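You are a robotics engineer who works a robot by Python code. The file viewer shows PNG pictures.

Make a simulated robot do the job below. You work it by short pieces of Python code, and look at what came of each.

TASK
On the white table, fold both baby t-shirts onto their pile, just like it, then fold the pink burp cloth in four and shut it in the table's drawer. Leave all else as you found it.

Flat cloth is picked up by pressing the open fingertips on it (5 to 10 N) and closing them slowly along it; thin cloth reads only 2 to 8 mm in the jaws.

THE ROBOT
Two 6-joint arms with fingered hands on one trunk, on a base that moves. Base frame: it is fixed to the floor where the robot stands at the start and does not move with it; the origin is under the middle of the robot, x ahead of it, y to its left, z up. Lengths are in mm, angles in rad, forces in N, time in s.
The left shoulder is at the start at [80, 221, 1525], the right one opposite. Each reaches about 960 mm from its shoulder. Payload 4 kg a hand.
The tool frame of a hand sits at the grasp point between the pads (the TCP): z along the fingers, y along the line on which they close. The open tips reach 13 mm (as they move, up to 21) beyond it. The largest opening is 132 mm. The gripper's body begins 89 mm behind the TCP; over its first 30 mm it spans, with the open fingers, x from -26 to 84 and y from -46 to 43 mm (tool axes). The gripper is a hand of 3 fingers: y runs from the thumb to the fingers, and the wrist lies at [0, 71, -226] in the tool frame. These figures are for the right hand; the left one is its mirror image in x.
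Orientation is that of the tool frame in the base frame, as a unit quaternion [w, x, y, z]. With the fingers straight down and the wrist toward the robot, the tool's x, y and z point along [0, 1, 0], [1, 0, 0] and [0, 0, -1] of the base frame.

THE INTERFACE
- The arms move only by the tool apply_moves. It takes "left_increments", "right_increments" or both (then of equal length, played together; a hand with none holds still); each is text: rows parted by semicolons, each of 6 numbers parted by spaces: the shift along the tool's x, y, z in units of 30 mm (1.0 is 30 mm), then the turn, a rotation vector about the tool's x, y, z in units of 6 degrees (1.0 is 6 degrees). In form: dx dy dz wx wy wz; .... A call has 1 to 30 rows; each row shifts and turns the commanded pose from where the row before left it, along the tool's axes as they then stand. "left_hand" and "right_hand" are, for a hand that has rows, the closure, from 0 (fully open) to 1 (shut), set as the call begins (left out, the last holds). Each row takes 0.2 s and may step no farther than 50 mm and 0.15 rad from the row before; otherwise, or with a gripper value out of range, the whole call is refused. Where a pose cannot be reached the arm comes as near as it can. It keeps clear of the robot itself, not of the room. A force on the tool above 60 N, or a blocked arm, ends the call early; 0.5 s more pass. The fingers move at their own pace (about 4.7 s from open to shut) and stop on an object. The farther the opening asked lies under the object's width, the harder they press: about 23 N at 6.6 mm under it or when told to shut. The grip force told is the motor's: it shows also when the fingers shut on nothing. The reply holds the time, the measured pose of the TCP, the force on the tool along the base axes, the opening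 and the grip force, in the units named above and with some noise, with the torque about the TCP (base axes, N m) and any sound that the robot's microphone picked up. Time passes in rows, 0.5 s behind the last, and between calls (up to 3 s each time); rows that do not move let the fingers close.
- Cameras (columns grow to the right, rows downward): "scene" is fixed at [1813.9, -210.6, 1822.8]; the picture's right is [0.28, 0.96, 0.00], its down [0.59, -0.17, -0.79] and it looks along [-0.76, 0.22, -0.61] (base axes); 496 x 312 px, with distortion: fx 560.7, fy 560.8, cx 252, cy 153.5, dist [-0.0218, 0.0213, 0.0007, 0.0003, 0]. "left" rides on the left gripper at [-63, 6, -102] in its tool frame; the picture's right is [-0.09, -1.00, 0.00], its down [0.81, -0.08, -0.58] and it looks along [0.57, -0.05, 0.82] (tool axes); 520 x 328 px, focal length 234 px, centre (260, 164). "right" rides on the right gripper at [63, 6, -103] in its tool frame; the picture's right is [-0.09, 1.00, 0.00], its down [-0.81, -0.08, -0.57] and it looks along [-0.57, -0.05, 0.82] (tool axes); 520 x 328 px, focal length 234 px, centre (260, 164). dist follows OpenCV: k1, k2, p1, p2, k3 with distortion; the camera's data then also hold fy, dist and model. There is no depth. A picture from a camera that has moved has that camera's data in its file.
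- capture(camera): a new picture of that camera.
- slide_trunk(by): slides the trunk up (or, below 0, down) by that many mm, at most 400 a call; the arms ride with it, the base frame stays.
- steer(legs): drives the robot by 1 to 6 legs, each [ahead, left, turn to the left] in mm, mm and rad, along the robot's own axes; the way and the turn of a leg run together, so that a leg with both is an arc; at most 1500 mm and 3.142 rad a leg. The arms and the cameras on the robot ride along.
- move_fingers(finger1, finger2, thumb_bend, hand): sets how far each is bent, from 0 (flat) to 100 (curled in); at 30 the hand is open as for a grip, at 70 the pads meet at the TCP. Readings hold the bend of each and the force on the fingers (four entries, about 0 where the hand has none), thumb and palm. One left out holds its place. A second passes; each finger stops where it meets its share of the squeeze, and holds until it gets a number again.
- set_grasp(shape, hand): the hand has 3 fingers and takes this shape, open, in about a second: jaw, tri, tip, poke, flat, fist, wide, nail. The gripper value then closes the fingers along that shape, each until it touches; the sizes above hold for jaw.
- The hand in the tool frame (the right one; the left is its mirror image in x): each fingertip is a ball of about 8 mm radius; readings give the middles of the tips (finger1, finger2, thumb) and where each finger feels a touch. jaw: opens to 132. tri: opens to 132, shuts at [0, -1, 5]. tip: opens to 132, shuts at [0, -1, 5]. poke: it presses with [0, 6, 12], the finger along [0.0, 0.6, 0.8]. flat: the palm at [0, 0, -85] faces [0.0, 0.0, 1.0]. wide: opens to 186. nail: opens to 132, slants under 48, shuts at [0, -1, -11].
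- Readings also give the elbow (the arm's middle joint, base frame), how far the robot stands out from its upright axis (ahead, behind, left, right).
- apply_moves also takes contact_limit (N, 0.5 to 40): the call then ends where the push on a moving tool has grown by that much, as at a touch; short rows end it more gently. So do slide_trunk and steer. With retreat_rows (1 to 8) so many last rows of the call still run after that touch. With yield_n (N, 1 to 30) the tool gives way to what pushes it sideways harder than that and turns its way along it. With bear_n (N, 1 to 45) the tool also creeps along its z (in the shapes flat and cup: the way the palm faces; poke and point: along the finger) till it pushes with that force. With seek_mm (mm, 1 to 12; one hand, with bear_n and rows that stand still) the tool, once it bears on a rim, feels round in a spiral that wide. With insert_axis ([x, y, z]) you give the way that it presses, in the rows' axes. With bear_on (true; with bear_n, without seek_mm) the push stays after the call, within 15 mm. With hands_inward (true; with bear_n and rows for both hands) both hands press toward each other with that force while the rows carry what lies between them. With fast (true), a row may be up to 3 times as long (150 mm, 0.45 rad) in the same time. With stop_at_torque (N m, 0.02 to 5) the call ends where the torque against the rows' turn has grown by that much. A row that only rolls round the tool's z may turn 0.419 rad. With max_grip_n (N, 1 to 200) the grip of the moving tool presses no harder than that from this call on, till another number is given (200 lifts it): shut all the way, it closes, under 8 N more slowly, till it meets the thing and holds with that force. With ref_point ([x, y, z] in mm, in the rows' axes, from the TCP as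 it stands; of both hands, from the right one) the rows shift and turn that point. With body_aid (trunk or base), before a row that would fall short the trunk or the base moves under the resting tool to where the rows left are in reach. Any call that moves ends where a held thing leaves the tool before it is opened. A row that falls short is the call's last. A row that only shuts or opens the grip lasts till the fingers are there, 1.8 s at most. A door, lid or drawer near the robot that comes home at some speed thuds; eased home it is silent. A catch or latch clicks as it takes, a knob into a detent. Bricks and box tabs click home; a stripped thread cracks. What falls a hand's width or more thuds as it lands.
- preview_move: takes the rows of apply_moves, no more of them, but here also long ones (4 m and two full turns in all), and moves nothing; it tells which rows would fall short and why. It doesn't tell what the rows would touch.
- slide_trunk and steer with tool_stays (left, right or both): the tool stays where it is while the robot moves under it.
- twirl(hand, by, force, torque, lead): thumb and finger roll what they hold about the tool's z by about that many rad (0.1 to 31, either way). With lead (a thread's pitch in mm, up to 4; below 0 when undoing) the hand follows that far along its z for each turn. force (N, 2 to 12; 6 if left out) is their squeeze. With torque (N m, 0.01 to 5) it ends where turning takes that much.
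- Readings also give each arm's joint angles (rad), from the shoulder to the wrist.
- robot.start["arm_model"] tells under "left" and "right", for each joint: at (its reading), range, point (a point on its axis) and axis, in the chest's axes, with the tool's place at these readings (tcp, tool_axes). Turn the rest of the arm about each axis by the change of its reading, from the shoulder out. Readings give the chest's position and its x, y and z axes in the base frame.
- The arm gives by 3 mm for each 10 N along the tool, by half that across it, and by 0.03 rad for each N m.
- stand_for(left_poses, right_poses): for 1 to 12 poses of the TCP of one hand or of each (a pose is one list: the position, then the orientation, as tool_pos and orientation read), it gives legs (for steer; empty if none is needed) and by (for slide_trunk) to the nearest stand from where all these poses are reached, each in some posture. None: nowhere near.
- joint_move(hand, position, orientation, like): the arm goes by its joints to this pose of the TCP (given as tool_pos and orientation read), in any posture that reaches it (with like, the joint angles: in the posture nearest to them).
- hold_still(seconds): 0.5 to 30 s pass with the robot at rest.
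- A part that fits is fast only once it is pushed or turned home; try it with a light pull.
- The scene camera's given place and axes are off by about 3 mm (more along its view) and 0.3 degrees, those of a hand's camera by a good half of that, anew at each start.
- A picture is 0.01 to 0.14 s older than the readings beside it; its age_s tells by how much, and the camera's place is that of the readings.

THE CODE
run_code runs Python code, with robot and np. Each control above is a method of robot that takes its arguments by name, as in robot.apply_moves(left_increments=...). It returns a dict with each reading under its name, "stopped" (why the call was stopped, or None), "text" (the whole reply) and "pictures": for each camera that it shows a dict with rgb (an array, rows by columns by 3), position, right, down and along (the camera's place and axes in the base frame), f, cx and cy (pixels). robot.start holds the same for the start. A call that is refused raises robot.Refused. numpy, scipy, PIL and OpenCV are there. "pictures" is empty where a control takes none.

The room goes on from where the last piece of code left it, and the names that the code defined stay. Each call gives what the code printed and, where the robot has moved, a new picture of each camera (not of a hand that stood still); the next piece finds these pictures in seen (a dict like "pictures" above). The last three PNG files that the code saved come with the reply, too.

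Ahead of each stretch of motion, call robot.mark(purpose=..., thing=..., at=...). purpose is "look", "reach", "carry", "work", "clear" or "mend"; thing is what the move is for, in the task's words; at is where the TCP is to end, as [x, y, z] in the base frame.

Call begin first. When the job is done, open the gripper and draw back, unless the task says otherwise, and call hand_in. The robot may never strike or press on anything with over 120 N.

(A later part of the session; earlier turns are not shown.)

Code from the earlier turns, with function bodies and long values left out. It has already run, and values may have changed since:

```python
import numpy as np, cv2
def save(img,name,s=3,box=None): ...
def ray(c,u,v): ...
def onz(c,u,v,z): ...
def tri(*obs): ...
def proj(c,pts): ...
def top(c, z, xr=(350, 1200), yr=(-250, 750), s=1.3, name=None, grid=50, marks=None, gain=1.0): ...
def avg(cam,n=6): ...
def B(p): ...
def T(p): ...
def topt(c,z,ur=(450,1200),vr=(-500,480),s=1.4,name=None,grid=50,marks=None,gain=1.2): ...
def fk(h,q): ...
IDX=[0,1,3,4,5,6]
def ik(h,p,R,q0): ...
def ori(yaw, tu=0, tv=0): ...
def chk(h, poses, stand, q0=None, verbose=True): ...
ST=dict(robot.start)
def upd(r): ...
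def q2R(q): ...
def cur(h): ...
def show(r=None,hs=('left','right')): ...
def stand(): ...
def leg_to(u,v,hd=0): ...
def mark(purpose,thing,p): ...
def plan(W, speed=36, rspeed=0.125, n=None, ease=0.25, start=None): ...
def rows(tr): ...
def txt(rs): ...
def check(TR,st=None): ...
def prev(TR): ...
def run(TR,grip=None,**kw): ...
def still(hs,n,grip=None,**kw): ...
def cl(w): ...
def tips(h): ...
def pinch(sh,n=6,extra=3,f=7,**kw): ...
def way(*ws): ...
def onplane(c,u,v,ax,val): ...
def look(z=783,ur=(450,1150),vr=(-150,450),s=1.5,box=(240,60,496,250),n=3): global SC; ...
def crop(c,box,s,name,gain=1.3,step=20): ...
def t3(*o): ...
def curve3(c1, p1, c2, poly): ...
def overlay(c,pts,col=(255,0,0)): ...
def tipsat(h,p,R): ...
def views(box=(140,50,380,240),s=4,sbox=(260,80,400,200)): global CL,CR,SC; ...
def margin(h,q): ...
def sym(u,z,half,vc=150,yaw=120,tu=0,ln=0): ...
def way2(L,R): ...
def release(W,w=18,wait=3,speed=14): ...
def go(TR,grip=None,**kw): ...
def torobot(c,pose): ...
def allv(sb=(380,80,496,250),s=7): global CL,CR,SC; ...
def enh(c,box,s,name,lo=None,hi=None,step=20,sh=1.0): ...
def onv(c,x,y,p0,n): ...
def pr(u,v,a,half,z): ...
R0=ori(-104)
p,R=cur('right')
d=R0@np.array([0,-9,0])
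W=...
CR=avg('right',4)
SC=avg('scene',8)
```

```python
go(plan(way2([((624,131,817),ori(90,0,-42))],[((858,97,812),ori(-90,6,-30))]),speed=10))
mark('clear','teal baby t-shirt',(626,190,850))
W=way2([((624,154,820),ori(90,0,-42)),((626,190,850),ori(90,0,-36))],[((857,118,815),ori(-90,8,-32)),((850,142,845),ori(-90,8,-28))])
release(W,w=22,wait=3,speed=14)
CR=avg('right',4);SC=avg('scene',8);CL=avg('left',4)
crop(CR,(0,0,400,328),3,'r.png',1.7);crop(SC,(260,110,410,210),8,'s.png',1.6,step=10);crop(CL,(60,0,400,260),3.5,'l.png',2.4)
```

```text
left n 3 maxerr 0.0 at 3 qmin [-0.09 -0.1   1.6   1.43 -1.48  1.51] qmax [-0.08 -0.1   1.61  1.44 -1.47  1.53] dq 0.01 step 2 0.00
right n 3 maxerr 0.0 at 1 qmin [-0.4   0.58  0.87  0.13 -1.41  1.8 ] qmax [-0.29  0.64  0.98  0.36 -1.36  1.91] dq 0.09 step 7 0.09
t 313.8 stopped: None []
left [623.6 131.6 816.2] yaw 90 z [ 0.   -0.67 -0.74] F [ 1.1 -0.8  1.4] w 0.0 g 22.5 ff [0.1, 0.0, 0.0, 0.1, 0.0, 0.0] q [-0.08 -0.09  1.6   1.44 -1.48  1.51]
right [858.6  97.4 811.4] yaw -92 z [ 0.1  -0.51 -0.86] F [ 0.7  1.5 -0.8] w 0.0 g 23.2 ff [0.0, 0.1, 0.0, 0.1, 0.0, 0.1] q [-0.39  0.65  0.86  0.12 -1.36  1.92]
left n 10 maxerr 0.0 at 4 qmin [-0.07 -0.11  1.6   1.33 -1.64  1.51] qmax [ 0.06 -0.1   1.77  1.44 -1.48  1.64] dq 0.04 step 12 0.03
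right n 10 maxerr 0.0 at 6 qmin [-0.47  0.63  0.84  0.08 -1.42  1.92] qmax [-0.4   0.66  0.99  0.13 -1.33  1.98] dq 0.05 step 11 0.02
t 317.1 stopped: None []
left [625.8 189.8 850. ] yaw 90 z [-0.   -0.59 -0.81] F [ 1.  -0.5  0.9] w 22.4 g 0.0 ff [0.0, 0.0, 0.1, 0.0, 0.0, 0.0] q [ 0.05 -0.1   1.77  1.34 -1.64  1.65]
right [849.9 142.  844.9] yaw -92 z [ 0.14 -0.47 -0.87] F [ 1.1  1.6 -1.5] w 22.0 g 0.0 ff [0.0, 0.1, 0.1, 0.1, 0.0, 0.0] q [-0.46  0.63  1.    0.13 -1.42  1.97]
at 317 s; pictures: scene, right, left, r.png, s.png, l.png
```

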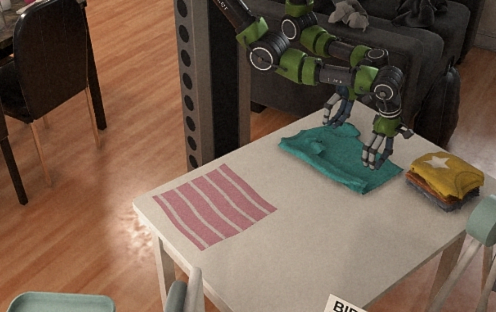

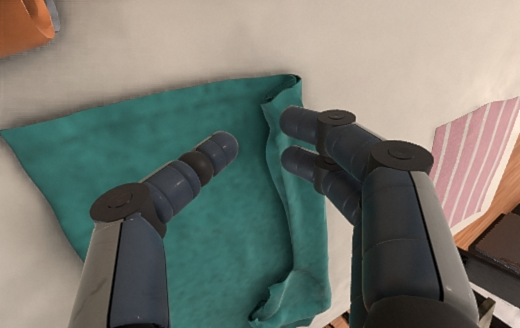

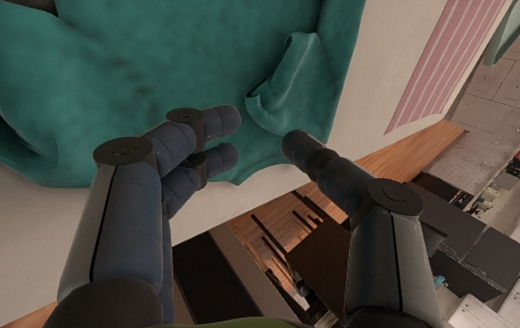

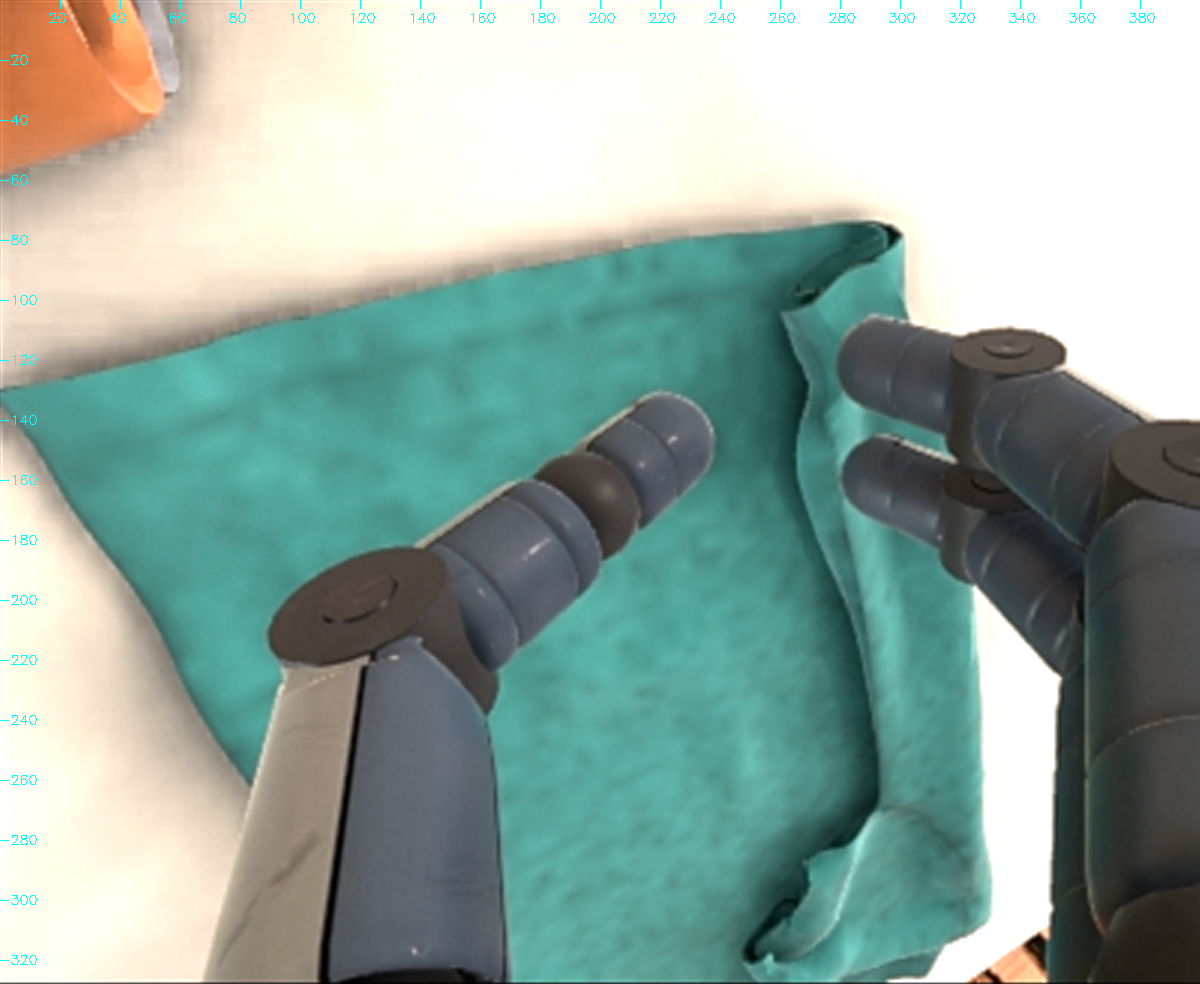

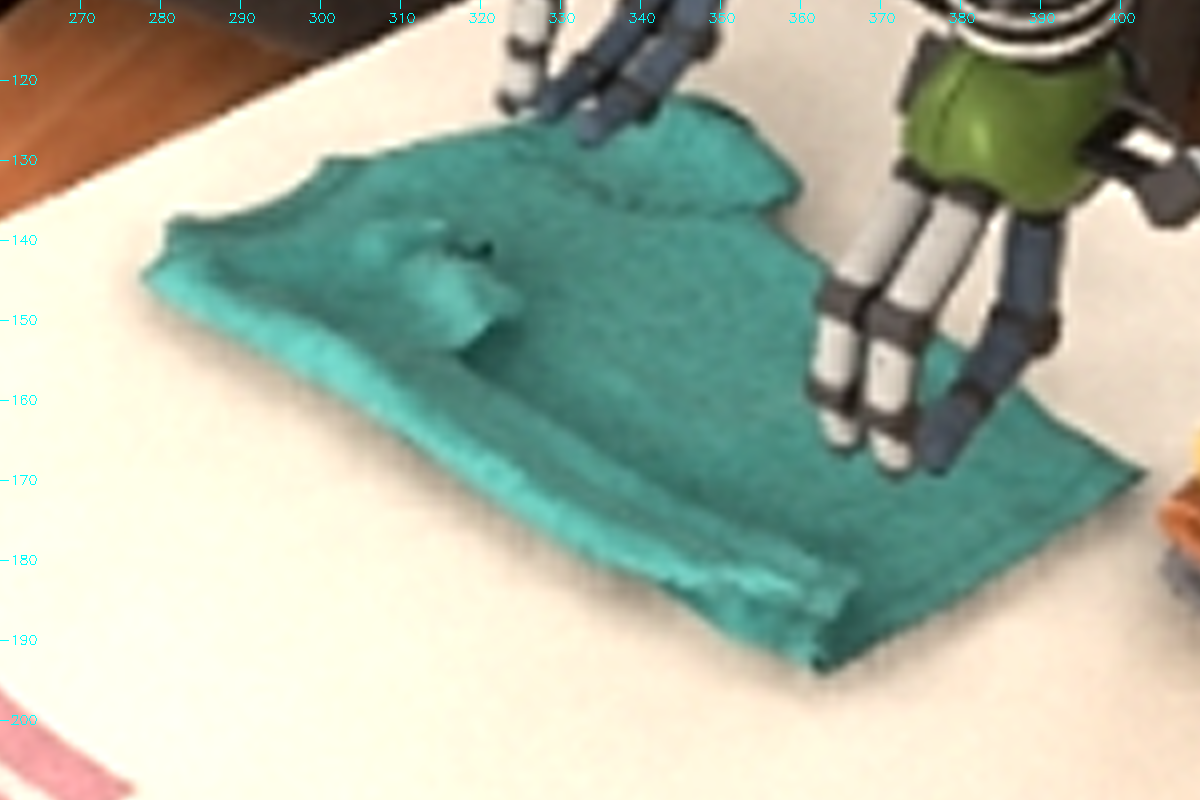

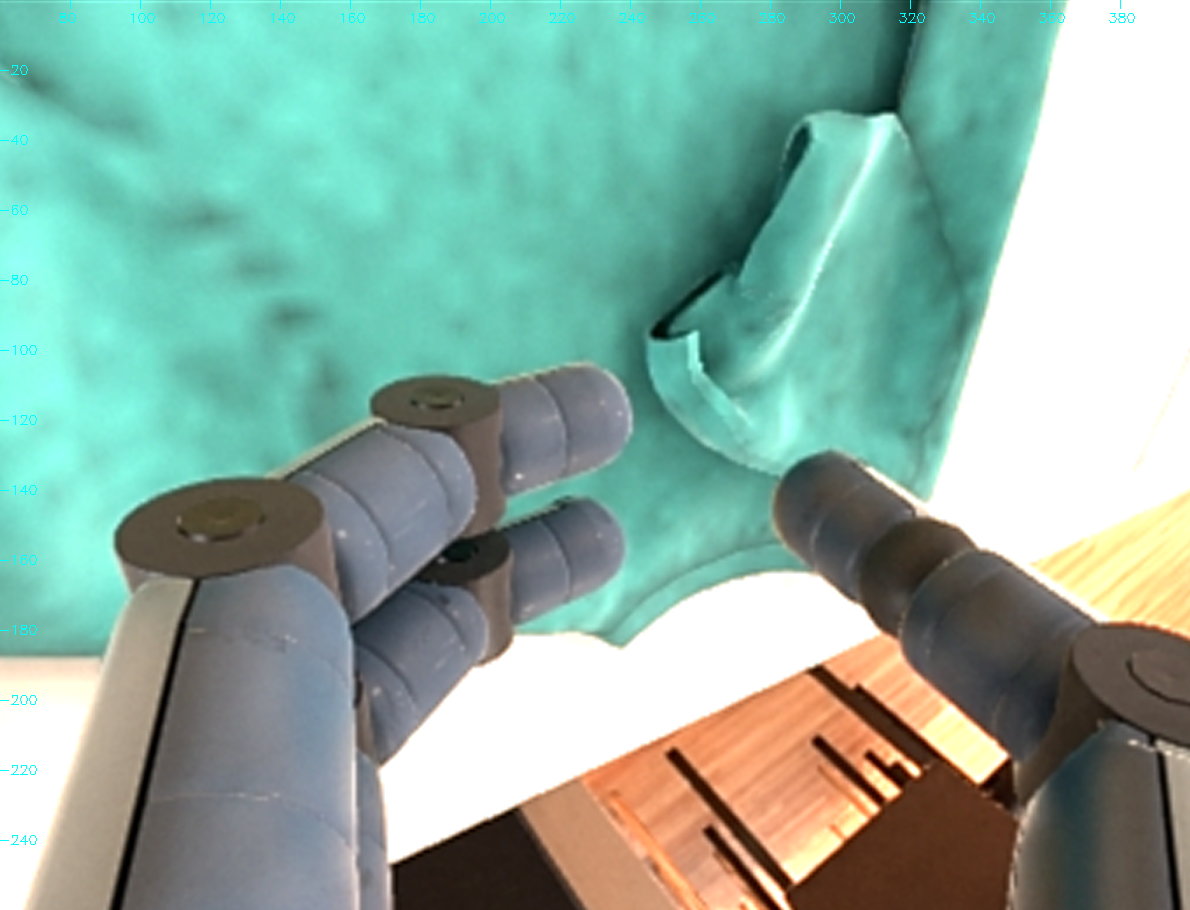

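```python
mark('reach','teal baby t-shirt: left sleeve and side',(626,288,840))
W=way2([((670,275,880),ori(90,0,-22)),((770,310,885),ori(90,0,-8)),((832,275,872),ori(90)),((846,246,840),ori(90))],
       [((790,120,885),ori(-90,4,-12)),((665,130,885),ori(-90)),((626,225,868),ori(-90)),((626,288,840),ori(-90))])
go(plan(W,speed=34),cl(24))
CL=avg('left',6);CR=avg('right',8);SC=avg('scene',6)
topt(CR,790,(560,720),(200,360),6,'r.png',grid=20,gain=1.7);topt(CL,787,(770,910),(170,310),6,'l.png',grid=20,gain=2.2);crop(CL,(160,170,340,300),6,'l2.png',2.4)
print(np.round(tips('left')),np.round(tips('right')))
```

```text
left n 15 maxerr 0.0 at 8 qmin [-0.08 -0.11  1.16  0.7  -1.87  1.64] qmax [ 0.17  0.51  1.83  1.34 -1.6   1.76] dq 0.09 step 30 0.08
right n 15 maxerr 0.0 at 11 qmin [-0.72  0.08  0.99  0.14 -1.69  1.96] qmax [-0.35  0.63  1.9   0.64 -1.35  2.3 ] dq 0.13 step 39 0.09
NOT MOVED left hand would fall short: row 15 (row 15: the arm would meet the other arm; short by 4.0 mm and 0.0 rad; another posture of the arm reaches the last pose; with body_aid the robot looks for a place from which the rows are in reach)
left fingertips at the last pose, as now bent (base frame): [[692.0, 573.0, 835.0], [670.0, 564.0, 835.0], [696.0, 532.0, 836.0]]
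right fingertips at the last pose, as now bent (base frame): [[486.0, 492.0, 836.0], [464.0, 483.0, 836.0], [460.0, 524.0, 837.0]]
[[638. 203. 834.]
 [614. 202. 835.]
 [626. 171. 859.]] [[862. 124. 851.]
 [839. 122. 848.]
 [851. 158. 832.]]
at 317 s; pictures: scene, r.png, l.png, l2.png
```

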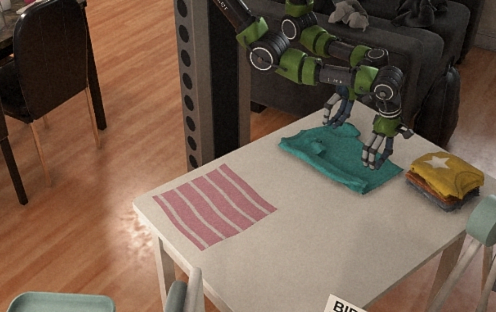

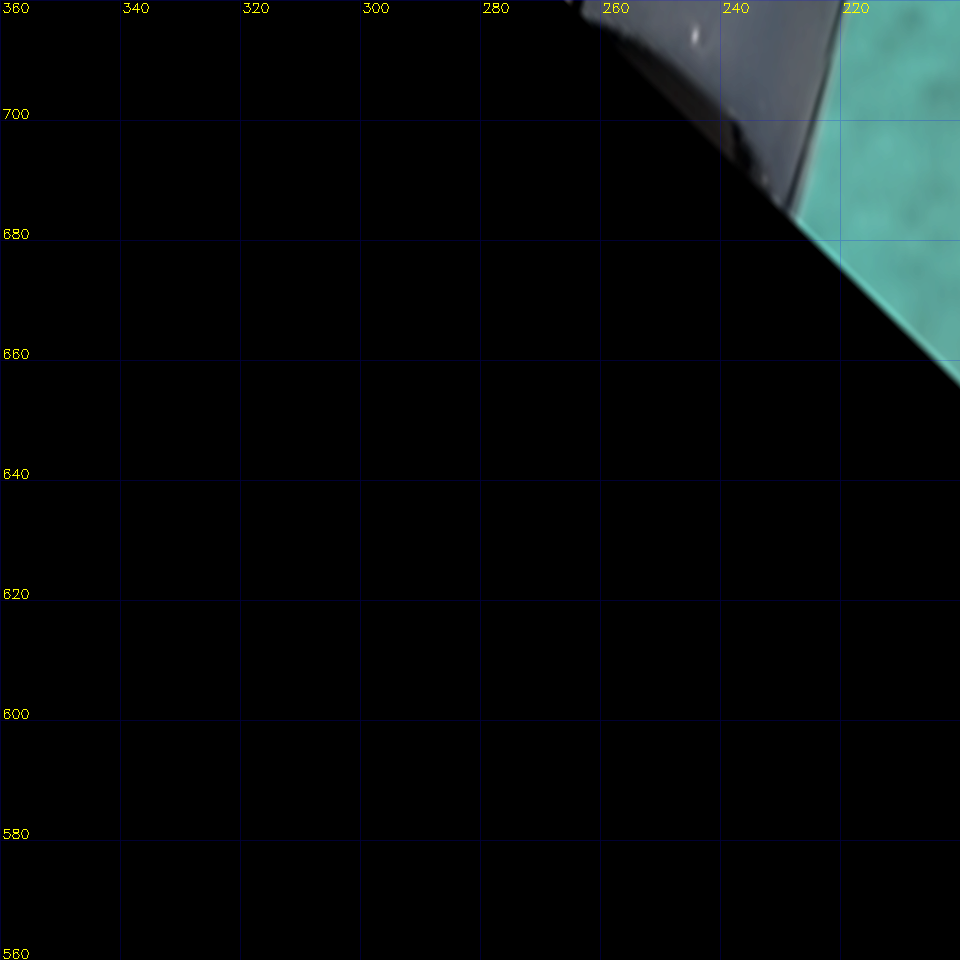

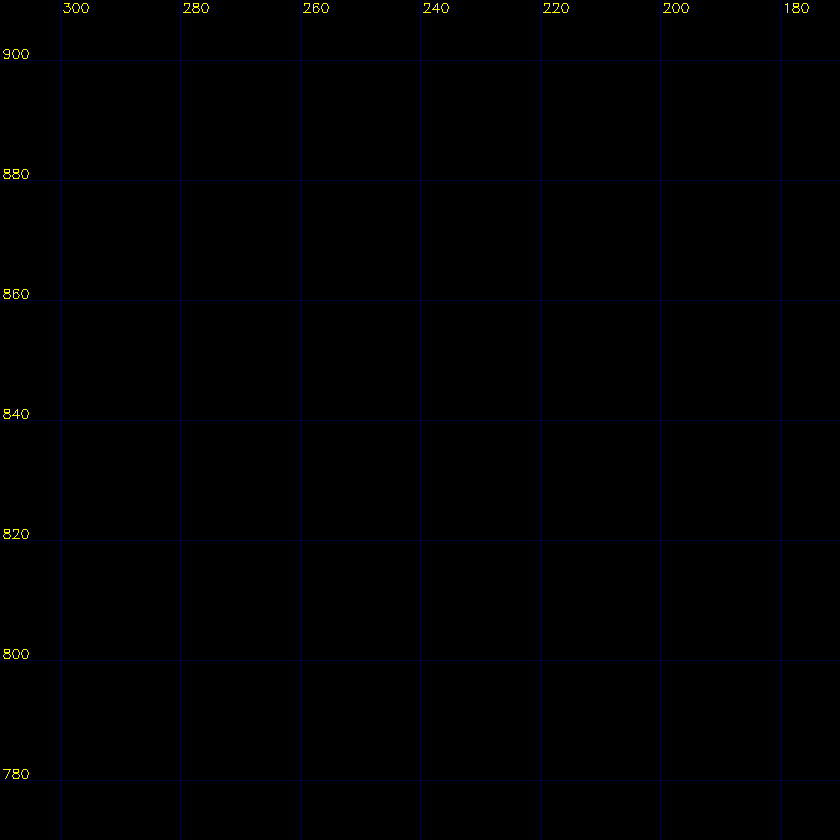

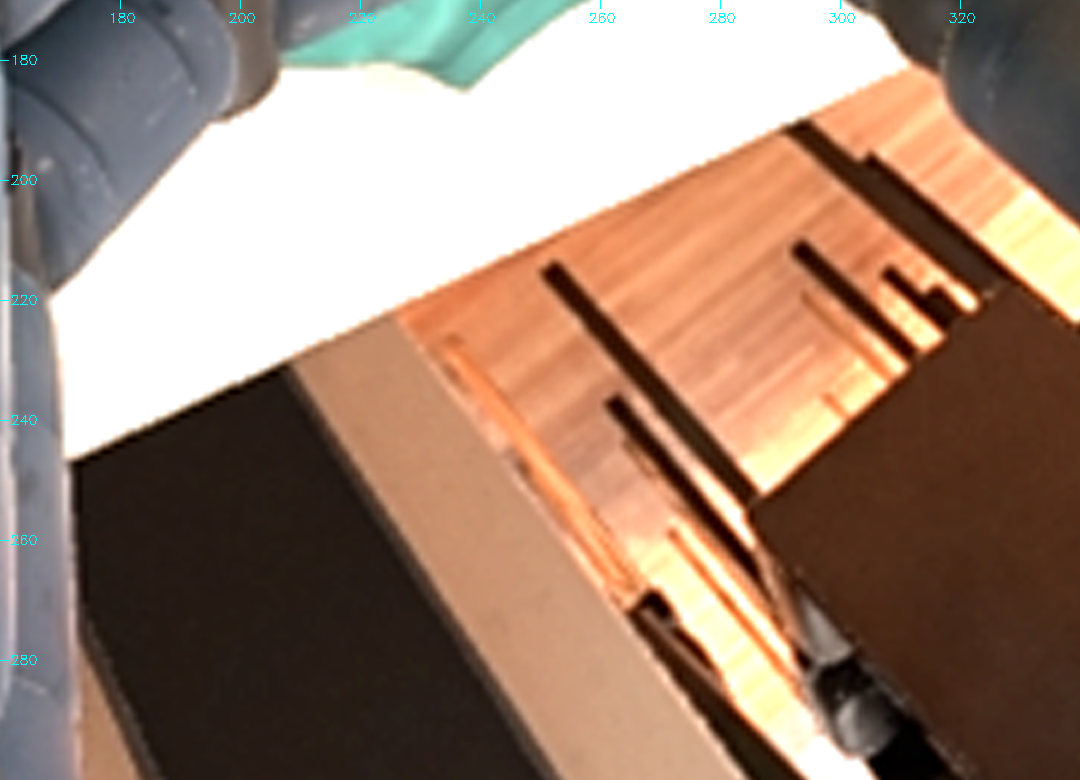

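```python
W=way2([((670,275,880),ori(90,0,-22)),((770,310,885),ori(90,0,-8)),((835,278,872),ori(90)),((850,250,840),ori(88))],
       [((790,120,885),ori(-90,4,-12)),((665,130,885),ori(-92)),((624,220,868),ori(-96)),((622,280,840),ori(-98))])
r=go(plan(W,speed=34),cl(24))
if r is not None:
    CL=avg('left',6);CR=avg('right',8);SC=avg('scene',6)
    topt(CR,790,(560,720),(200,360),6,'r.png',grid=20,gain=1.7);topt(CL,787,(770,910),(170,310),6,'l.png',grid=20,gain=2.2);crop(CL,(160,170,340,300),6,'l2.png',2.4)
    print(np.round(tips('left')),np.round(tips('right')))
```

```text
left n 15 maxerr 0.0 at 8 qmin [-0.07 -0.11  1.12  0.7  -1.87  1.64] qmax [ 0.17  0.53  1.83  1.34 -1.62  1.76] dq 0.09 step 30 0.08
right n 15 maxerr 0.0 at 10 qmin [-0.73  0.06  0.99  0.14 -1.68  1.96] qmax [-0.35  0.63  1.92  0.63 -1.3   2.44] dq 0.13 step 39 0.09
t 321.5 stopped: None []
left [850.7 250.3 839.9] yaw 88 z [-0. -0. -1.] F [-0.  -0.5 -1. ] w 24.1 g 0.0 ff [0.1, 0.0, 0.1, 0.0, 0.0, 0.0] q [-0.07  0.55  1.11  0.7  -1.62  1.65]
right [622.3 279.3 840.3] yaw -98 z [-0.  0. -1.] F [-0.  -0.3  0. ] w 23.4 g 0.0 ff [0.1, 0.1, 0.0, 0.0, 0.1, 0.0] q [-0.72  0.16  1.68  0.45 -1.3   2.43]
[[864. 270. 835.]
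 [840. 270. 835.]
 [850. 230. 836.]] [[631. 259. 835.]
 [608. 261. 835.]
 [625. 300. 837.]]
at 322 s; pictures: scene, right, left, r.png, l.png, l2.png
```

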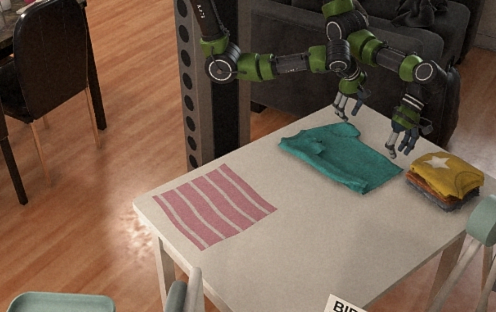

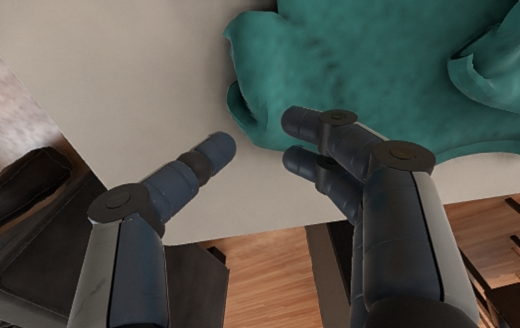

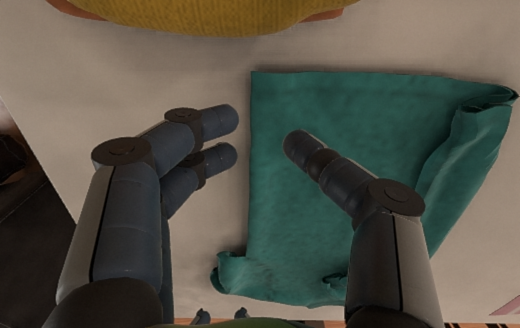

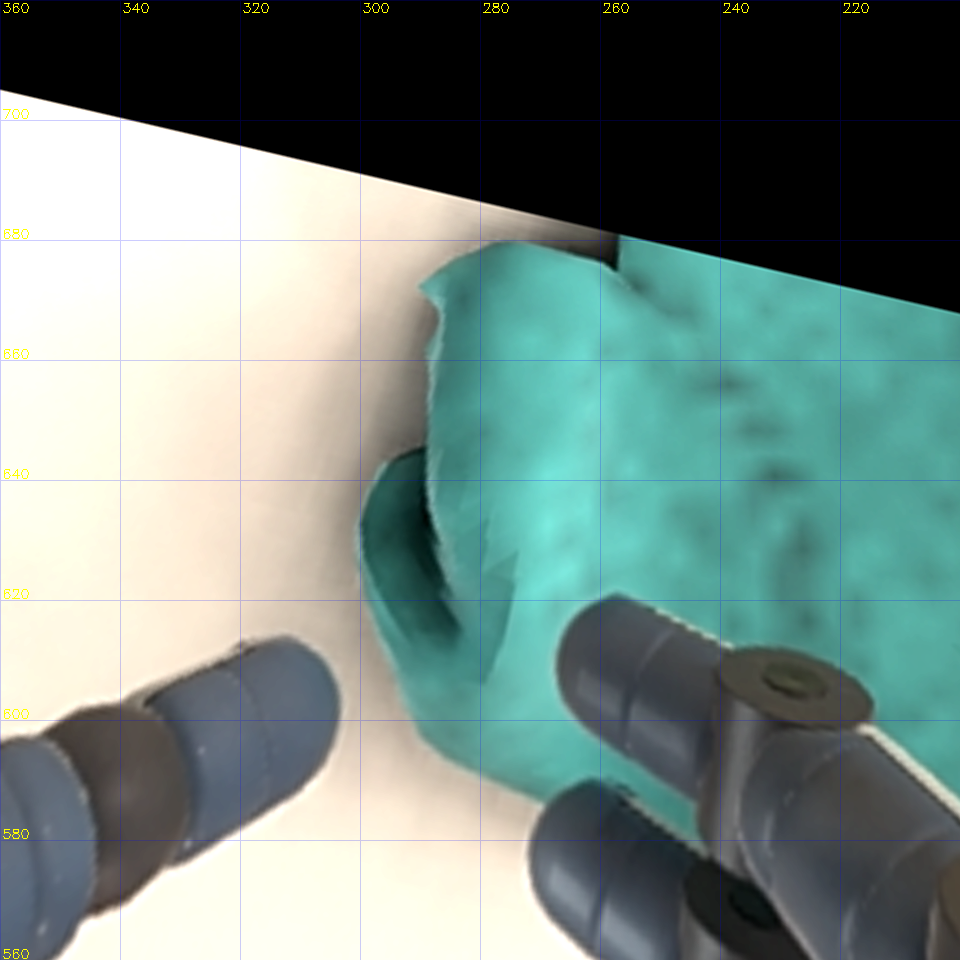

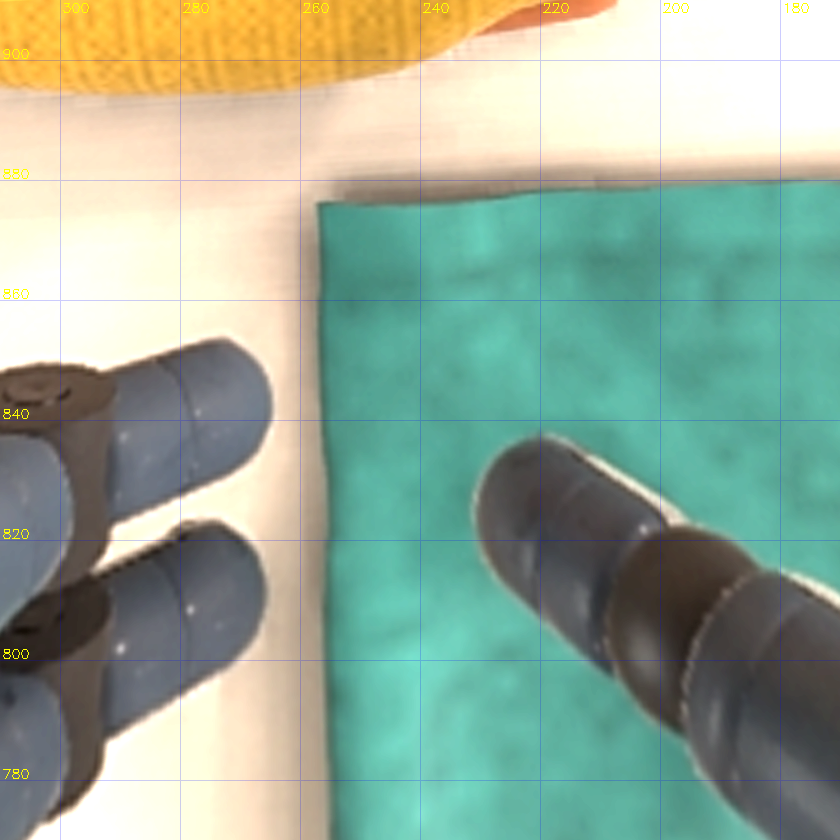

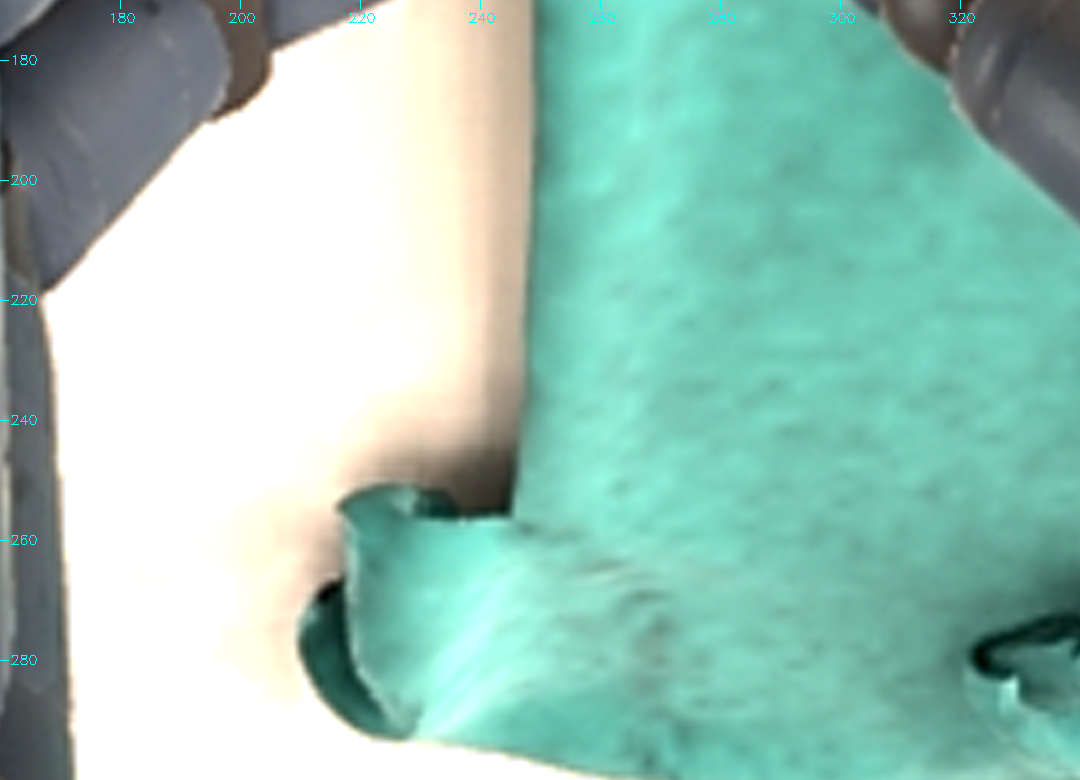

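```python
r=go(plan(way2([((850,254,799),ori(88))],[((623,292,800),ori(-102))]),speed=16),cl(21))
if r is not None:
    still(['left','right'],3,bear_n=7)
    pinch({'left':(0,-9,0),'right':(-2,-9,0)})
    mark('work','teal baby t-shirt: fold the left side in',(626,102,820))
    W=way2([((850,238,812),ori(88,2,6)),((851,212,831),ori(89,5,18)),((852,186,828),ori(90,8,28)),((853,169,812),ori(90,10,34))],
           [((621,268,836),ori(-100,0,8)),((623,205,878),ori(-96,0,22)),((625,135,862),ori(-92,0,34)),((627,102,822),ori(-90,0,42))])
    go(plan(W,speed=20))
CR=avg('right',4);SC=avg('scene',8);CL=avg('left',4)
crop(CR,(120,0,520,328),3,'r.png',1.7);crop(CL,(120,0,520,328),3,'l.png',2.2);crop(SC,(260,110,410,210),8,'s.png',1.6,step=10)
```

```text
left n 4 maxerr 0.0 at 3 qmin [-0.07  0.54  0.98  0.7  -1.62  1.57] qmax [-0.06  0.55  1.12  0.7  -1.52  1.65] dq 0.04 step 13 0.00
right n 4 maxerr 0.0 at 0 qmin [-0.76  0.16  1.55  0.42 -1.3   2.43] qmax [-0.73  0.17  1.68  0.46 -1.15  2.47] dq 0.05 step 13 0.02
t 322.9 stopped: None []
left [849.9 253.8 799.2] yaw 88 z [-0. -0. -1.] F [ 0.4 -1.1 -0.2] w 21.7 g 0.0 ff [0.0, 0.1, 0.0, 0.0, 0.1, 0.0] q [-0.07  0.56  0.98  0.7  -1.52  1.57]
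right [622.5 291.8 800.3] yaw -102 z [-0.   -0.01 -1.  ] F [ 0.1 -0.6  0.7] w 21.0 g 0.1 ff [0.0, 0.1, 0.1, 0.0, 0.0, 0.0] q [-0.75  0.17  1.56  0.41 -1.16  2.48]
t 324.3 stopped: None []
left [849.8 252.7 795.1] yaw 88 z [ 0.   -0.01 -1.  ] F [-1.2 -2.2  8.8] w 21.7 g 0.1 ff [0.1, 0.0, 0.1, 0.0, 0.0, 0.1] q [-0.06  0.56  0.95  0.71 -1.51  1.55]
right [622.6 291.1 796.2] yaw -102 z [ 0.   -0.01 -1.  ] F [-0.3 -0.5  5.5] w 21.3 g 0.1 ff [0.0, 0.0, 0.0, 0.0, 0.1, 0.0] q [-0.75  0.17  1.54  0.41 -1.15  2.47]
t 326.3 stopped: None []
left [850.7 245.  795.7] yaw 88 z [ 0. -0. -1.] F [ 0.4 -0.4  4.8] w 0.0 g 23.2 ff [0.0, 0.0, 0.1, 0.0, 0.1, 0.0] q [-0.08  0.56  0.95  0.7  -1.5   1.57]
right [621.1 284.  796.2] yaw -102 z [ 0. -0. -1.] F [0.1 0.1 7. ] w 0.0 g 22.3 ff [0.0, 0.0, 0.0, 0.0, 0.1, 0.1] q [-0.74  0.15  1.57  0.42 -1.15  2.46]
left n 15 maxerr 0.0 at 13 qmin [-0.45  0.52  0.9   0.03 -1.52  1.57] qmax [-0.08  0.61  1.14  0.7  -1.33  1.97] dq 0.06 step 9 0.06
right n 15 maxerr 0.0 at 10 qmin [-0.75 -0.11  1.57  0.42 -1.63  1.51] qmax [ 0.06  0.15  1.91  1.43 -1.15  2.46] dq 0.10 step 22 0.07
t 330.4 stopped: None []
left [852.2 167.6 808.3] yaw 94 z [ 0.16  0.56 -0.81] F [ 1.1  1.5 -1.7] w 0.0 g 23.5 ff [0.0, 0.0, 0.1, 0.1, 0.0, 0.0] q [-0.46  0.64  0.86  0.02 -1.31  1.97]
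right [626.3 100.1 819.1] yaw -90 z [ 0.    0.67 -0.75] F [-0.4 -3.4  1.9] w 0.0 g 23.3 ff [0.0, 0.0, 0.1, 0.0, 0.1, 0.0] q [ 0.07 -0.09  1.61  1.42 -1.62  1.51]
at 330 s; pictures: scene, right, left, r.png, l.png, s.png
```

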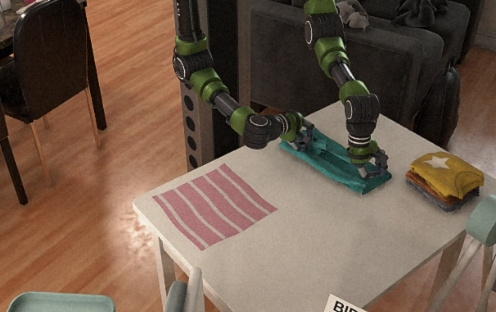

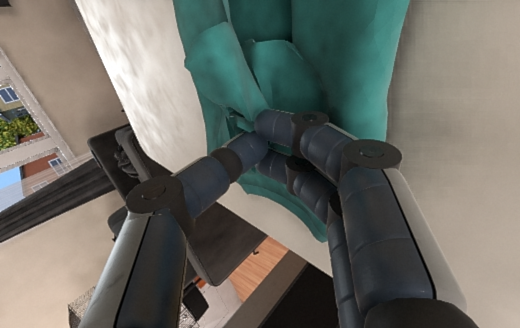

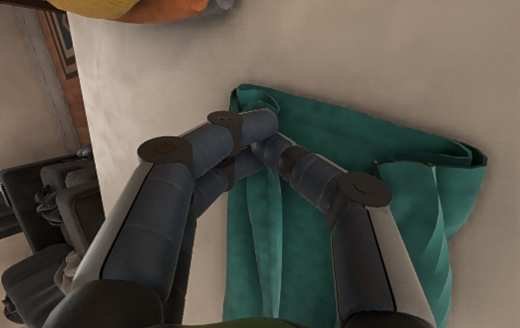

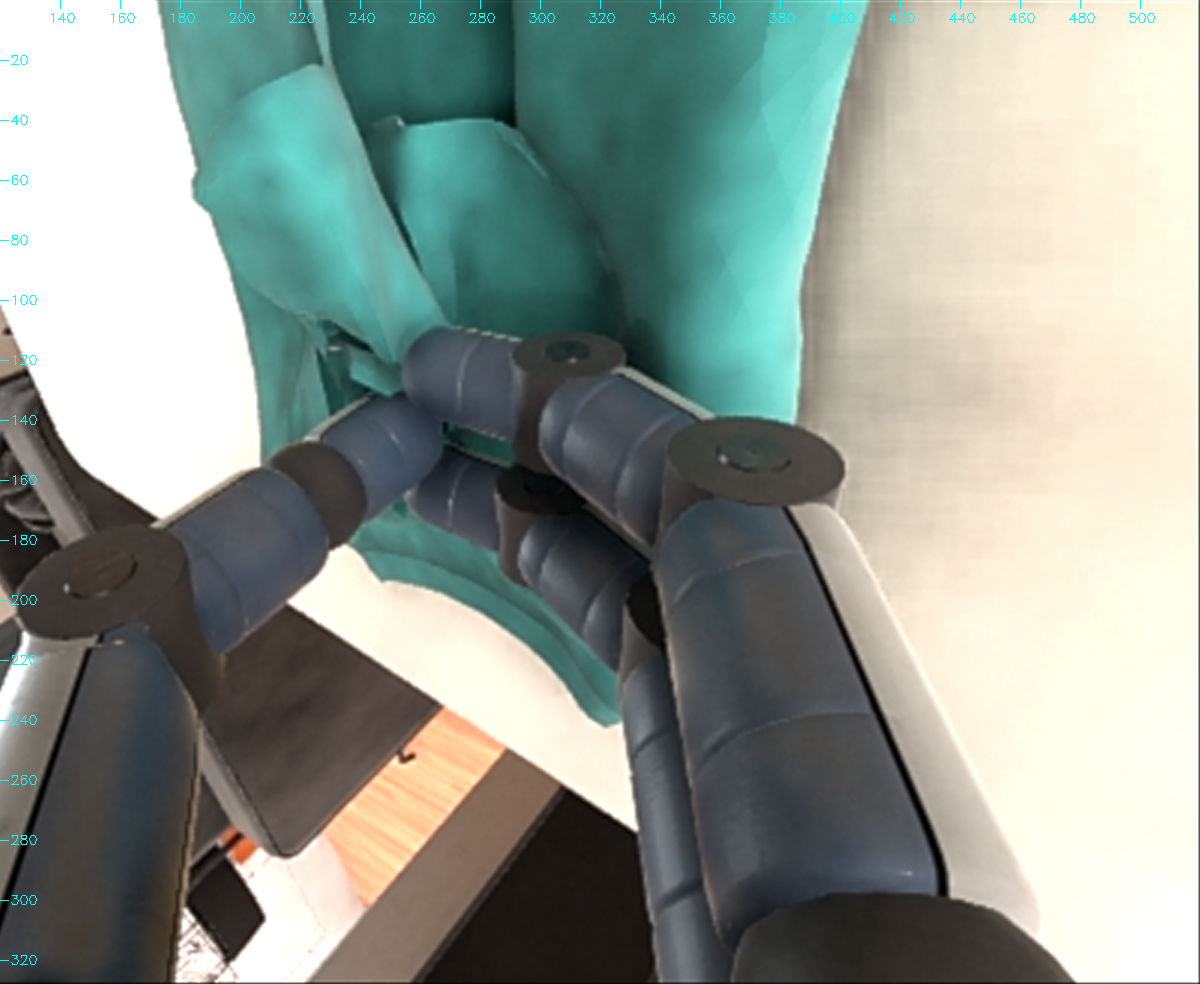

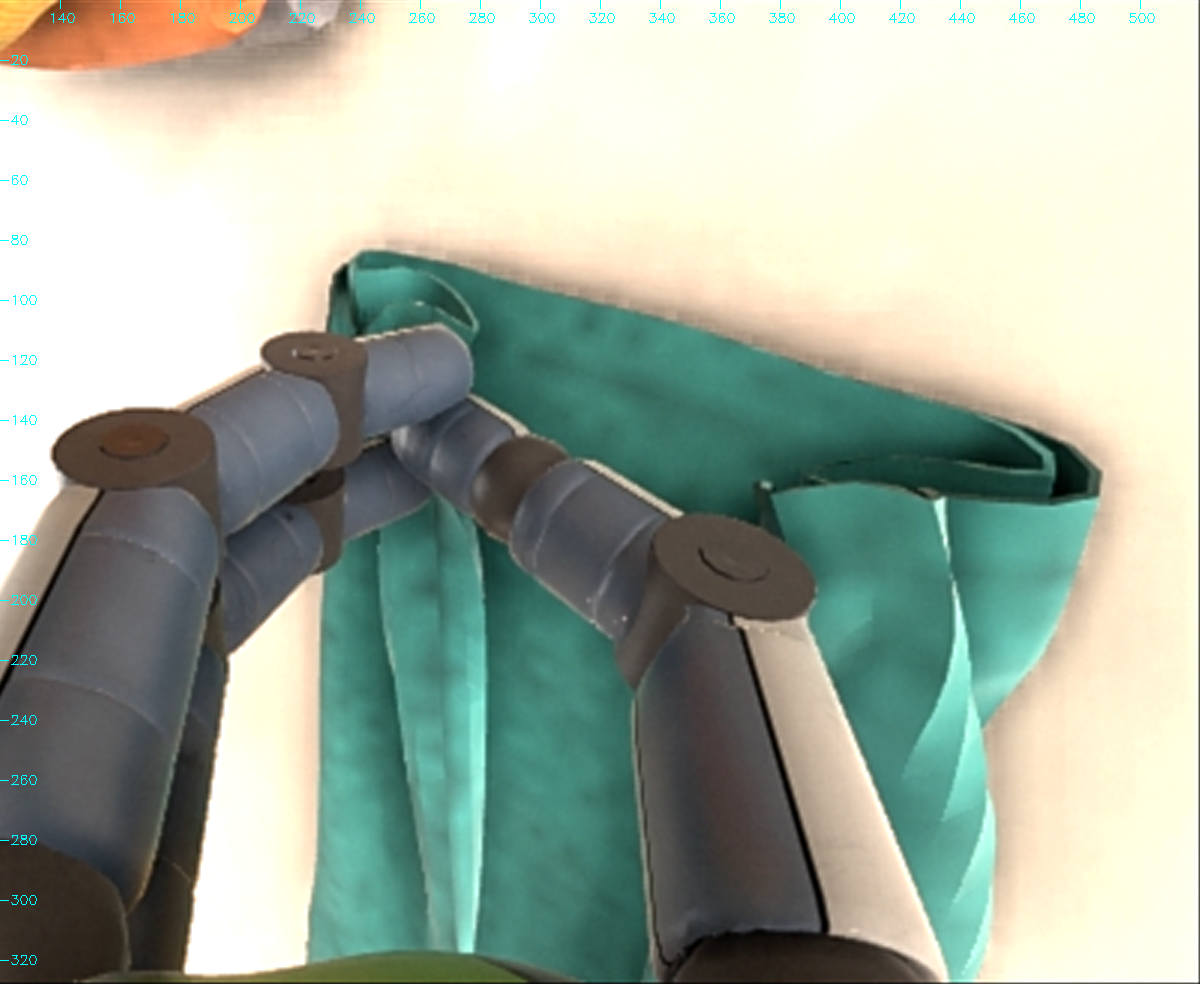

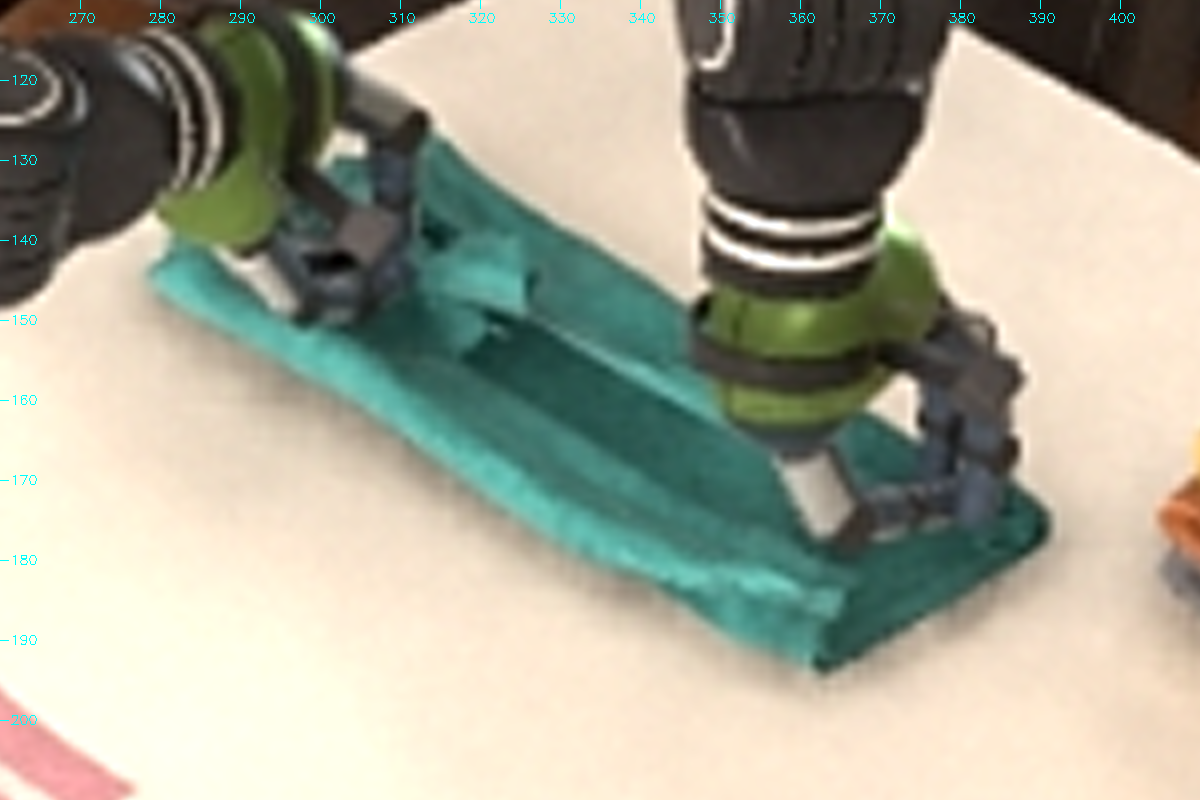

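```python
print('hem L',t3((CL,232,88),(SC,391,175)),'hem R',t3((CL,486,158),(SC,362,193.5)))
print('left edge',[T(onz(CL,x,y,797)).round() for x,y in ((227,200),(223,320))],[T(onz(CR,x,y,797)).round() for x,y in ((173,0),(186,70),(207,145))])
print('right edge',[T(onz(CR,x,y,790)).round() for x,y in ((408,0),(386,100),(385,140))],[T(onz(CL,x,y,790)).round() for x,y in ((447,240),(450,290))])
print('neck',[T(onz(CR,x,y,785)).round() for x,y in ((247,193),(323,241))])
print('scene left edge',[T(onz(SC,x,y,800)).round() for x,y in ((314,127),(325,136),(345,149))])
```

```text
hem L (array([874., 201., 789.]), [2.9, 2.9]) hem R (array([872.,  79., 782.]), [0.4, 0.4])
left edge [array([801., 194., 797.]), array([672., 185., 797.])] [array([693., 182., 797.]), array([652., 188., 797.]), array([590., 186., 797.])]
right edge [array([684.,  54., 790.]), array([650.,  54., 790.]), array([633.,  51., 790.])] [array([835.,  78., 790.]), array([812.,  67., 790.])]
neck [array([540., 158., 785.]), array([534.,  77., 785.])]
scene left edge [array([571., 179., 800.]), array([628., 172., 800.]), array([714., 172., 800.])]
at 330 s; pictures: none, as the robot has not moved
```

```python
mark('clear','teal baby t-shirt',(630,50,860))
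W=way2([((852,150,813),ori(90,10,34)),((850,138,845),ori(90,8,24))],[((627,82,827),ori(-90,0,42)),((630,52,860),ori(-90,0,34))])
release(W,w=22,wait=3,speed=14)
CR=avg('right',4);SC=avg('scene',8);CL=avg('left',4)
crop(CR,(120,0,520,328),3,'r.png',1.7);crop(CL,(120,0,520,328),3,'l.png',2.2);crop(SC,(260,110,410,210),8,'s.png',1.6,step=10)
st=stand()
for su,sz in ((st[0],st[2]),(st[0],1450),(120,1375)):
  for y,t in ((145,20),(145,35),(135,20),(135,35),(128,35)):
    o=[]
    for h,s in (('left',1),('right',-1)):
        q,e=chk(h,[((850,140+s*45,800),ori(s*y)),((720,130+s*45,925),ori(s*y,t*.7)),((585,120+s*45,826),ori(s*y,t))],(su,st[1],sz,st[3]),ST[h+'_joint angles'],False)[-1]
        o.append((np.round(q[IDX],2).tolist(),round(e,1)))
    print(round(su),sz,y,t,o)
```

```text
left n 9 maxerr 0.0 at 9 qmin [-0.48  0.6   0.84  0.02 -1.42  1.96] qmax [-0.44  0.65  1.05  0.2  -1.3   2.  ] dq 0.06 step 12 0.05
right n 9 maxerr 0.0 at 4 qmin [ 0.06 -0.09  1.6   1.31 -1.75  1.5 ] qmax [ 0.15 -0.09  1.79  1.42 -1.63  1.66] dq 0.05 step 13 0.04
t 334.0 stopped: None []
left [850.1 138.  844.7] yaw 92 z [ 0.15  0.41 -0.9 ] F [ 0.8  0.6 -1.9] w 21.7 g 0.1 ff [0.0, 0.0, 0.0, 0.1, 0.0, 0.0] q [-0.44  0.6   1.05  0.2  -1.42  1.95]
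right [630.4  53.2 859.5] yaw -90 z [-0.01  0.56 -0.83] F [-0.5 -3.1  0.9] w 23.8 g 0.1 ff [0.0, 0.0, 0.1, 0.0, 0.0, 0.1] q [ 0.15 -0.08  1.79  1.31 -1.75  1.67]
201 1374.9 145 20 [([-0.6, -0.43, 2.11, -0.03, -0.7, 3.0], np.float64(24.3)), ([-0.55, -0.48, 2.14, -0.06, -0.67, 3.0], np.float64(8.0))]
201 1374.9 145 35 [([-0.62, -0.53, 2.07, -0.13, -0.34, 3.0], np.float64(38.5)), ([-0.56, -0.59, 2.09, -0.16, -0.29, 3.0], np.float64(22.6))]
201 1374.9 135 20 [([-0.69, -0.41, 2.11, -0.13, -0.73, 3.0], np.float64(1.1)), ([-0.54, -0.48, 2.15, 0.06, -0.7, 2.78], np.float64(0.0))]
201 1374.9 135 35 [([-0.71, -0.51, 2.07, -0.25, -0.4, 3.0], np.float64(19.9)), ([-0.64, -0.58, 2.09, -0.28, -0.34, 3.0], np.float64(5.4))]
201 1374.9 128 35 [([-0.76, -0.51, 2.07, -0.33, -0.44, 3.0], np.float64(6.4)), ([-0.64, -0.57, 2.1, -0.12, -0.37, 2.76], np.float64(0.0))]
201 1450 145 20 [([-0.6, -0.41, 1.88, -0.02, -0.48, 3.0], np.float64(24.9)), ([-0.54, -0.46, 1.91, -0.06, -0.46, 3.0], np.float64(9.3))]
201 1450 145 35 [([-0.6, -0.48, 1.82, -0.12, -0.13, 3.0], np.float64(40.7)), ([-0.53, -0.53, 1.84, -0.15, -0.09, 3.0], np.float64(25.0))]
201 1450 135 20 [([-0.67, -0.4, 1.88, -0.12, -0.52, 3.0], np.float64(3.8)), ([-0.54, -0.45, 1.91, 0.08, -0.49, 2.75], np.float64(0.0))]
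201 1450 135 35 [([-0.67, -0.47, 1.83, -0.24, -0.2, 3.0], np.float64(24.3)), ([-0.6, -0.53, 1.84, -0.27, -0.14, 3.0], np.float64(9.8))]
201 1450 128 35 [([-0.72, -0.46, 1.83, -0.32, -0.24, 3.0], np.float64(12.3)), ([-0.64, -0.52, 1.84, -0.27, -0.17, 2.91], np.float64(0.0))]
120 1375 145 20 [([-0.54, -0.24, 1.97, -0.07, -0.73, 3.0], np.float64(5.2)), ([-0.43, -0.29, 2.0, 0.03, -0.72, 2.87], np.float64(0.0))]
120 1375 145 35 [([-0.55, -0.34, 1.94, -0.17, -0.39, 3.0], np.float64(18.4)), ([-0.49, -0.39, 1.97, -0.2, -0.35, 3.0], np.float64(3.8))]
120 1375 135 20 [([-0.52, -0.23, 1.97, 0.08, -0.77, 2.76], np.float64(0.0)), ([-0.39, -0.28, 2.0, 0.23, -0.78, 2.57], np.float64(0.0))]
120 1375 135 35 [([-0.61, -0.34, 1.94, -0.23, -0.42, 2.94], np.float64(0.0)), ([-0.47, -0.39, 1.98, 0.11, -0.4, 2.57], np.float64(0.0))]
120 1375 128 35 [([-0.58, -0.33, 1.95, 0.01, -0.46, 2.62], np.float64(0.0)), ([-0.44, -0.38, 1.98, 0.32, -0.47, 2.28], np.float64(0.0))]
at 334 s; pictures: scene, right, left, r.png, l.png, s.png
```

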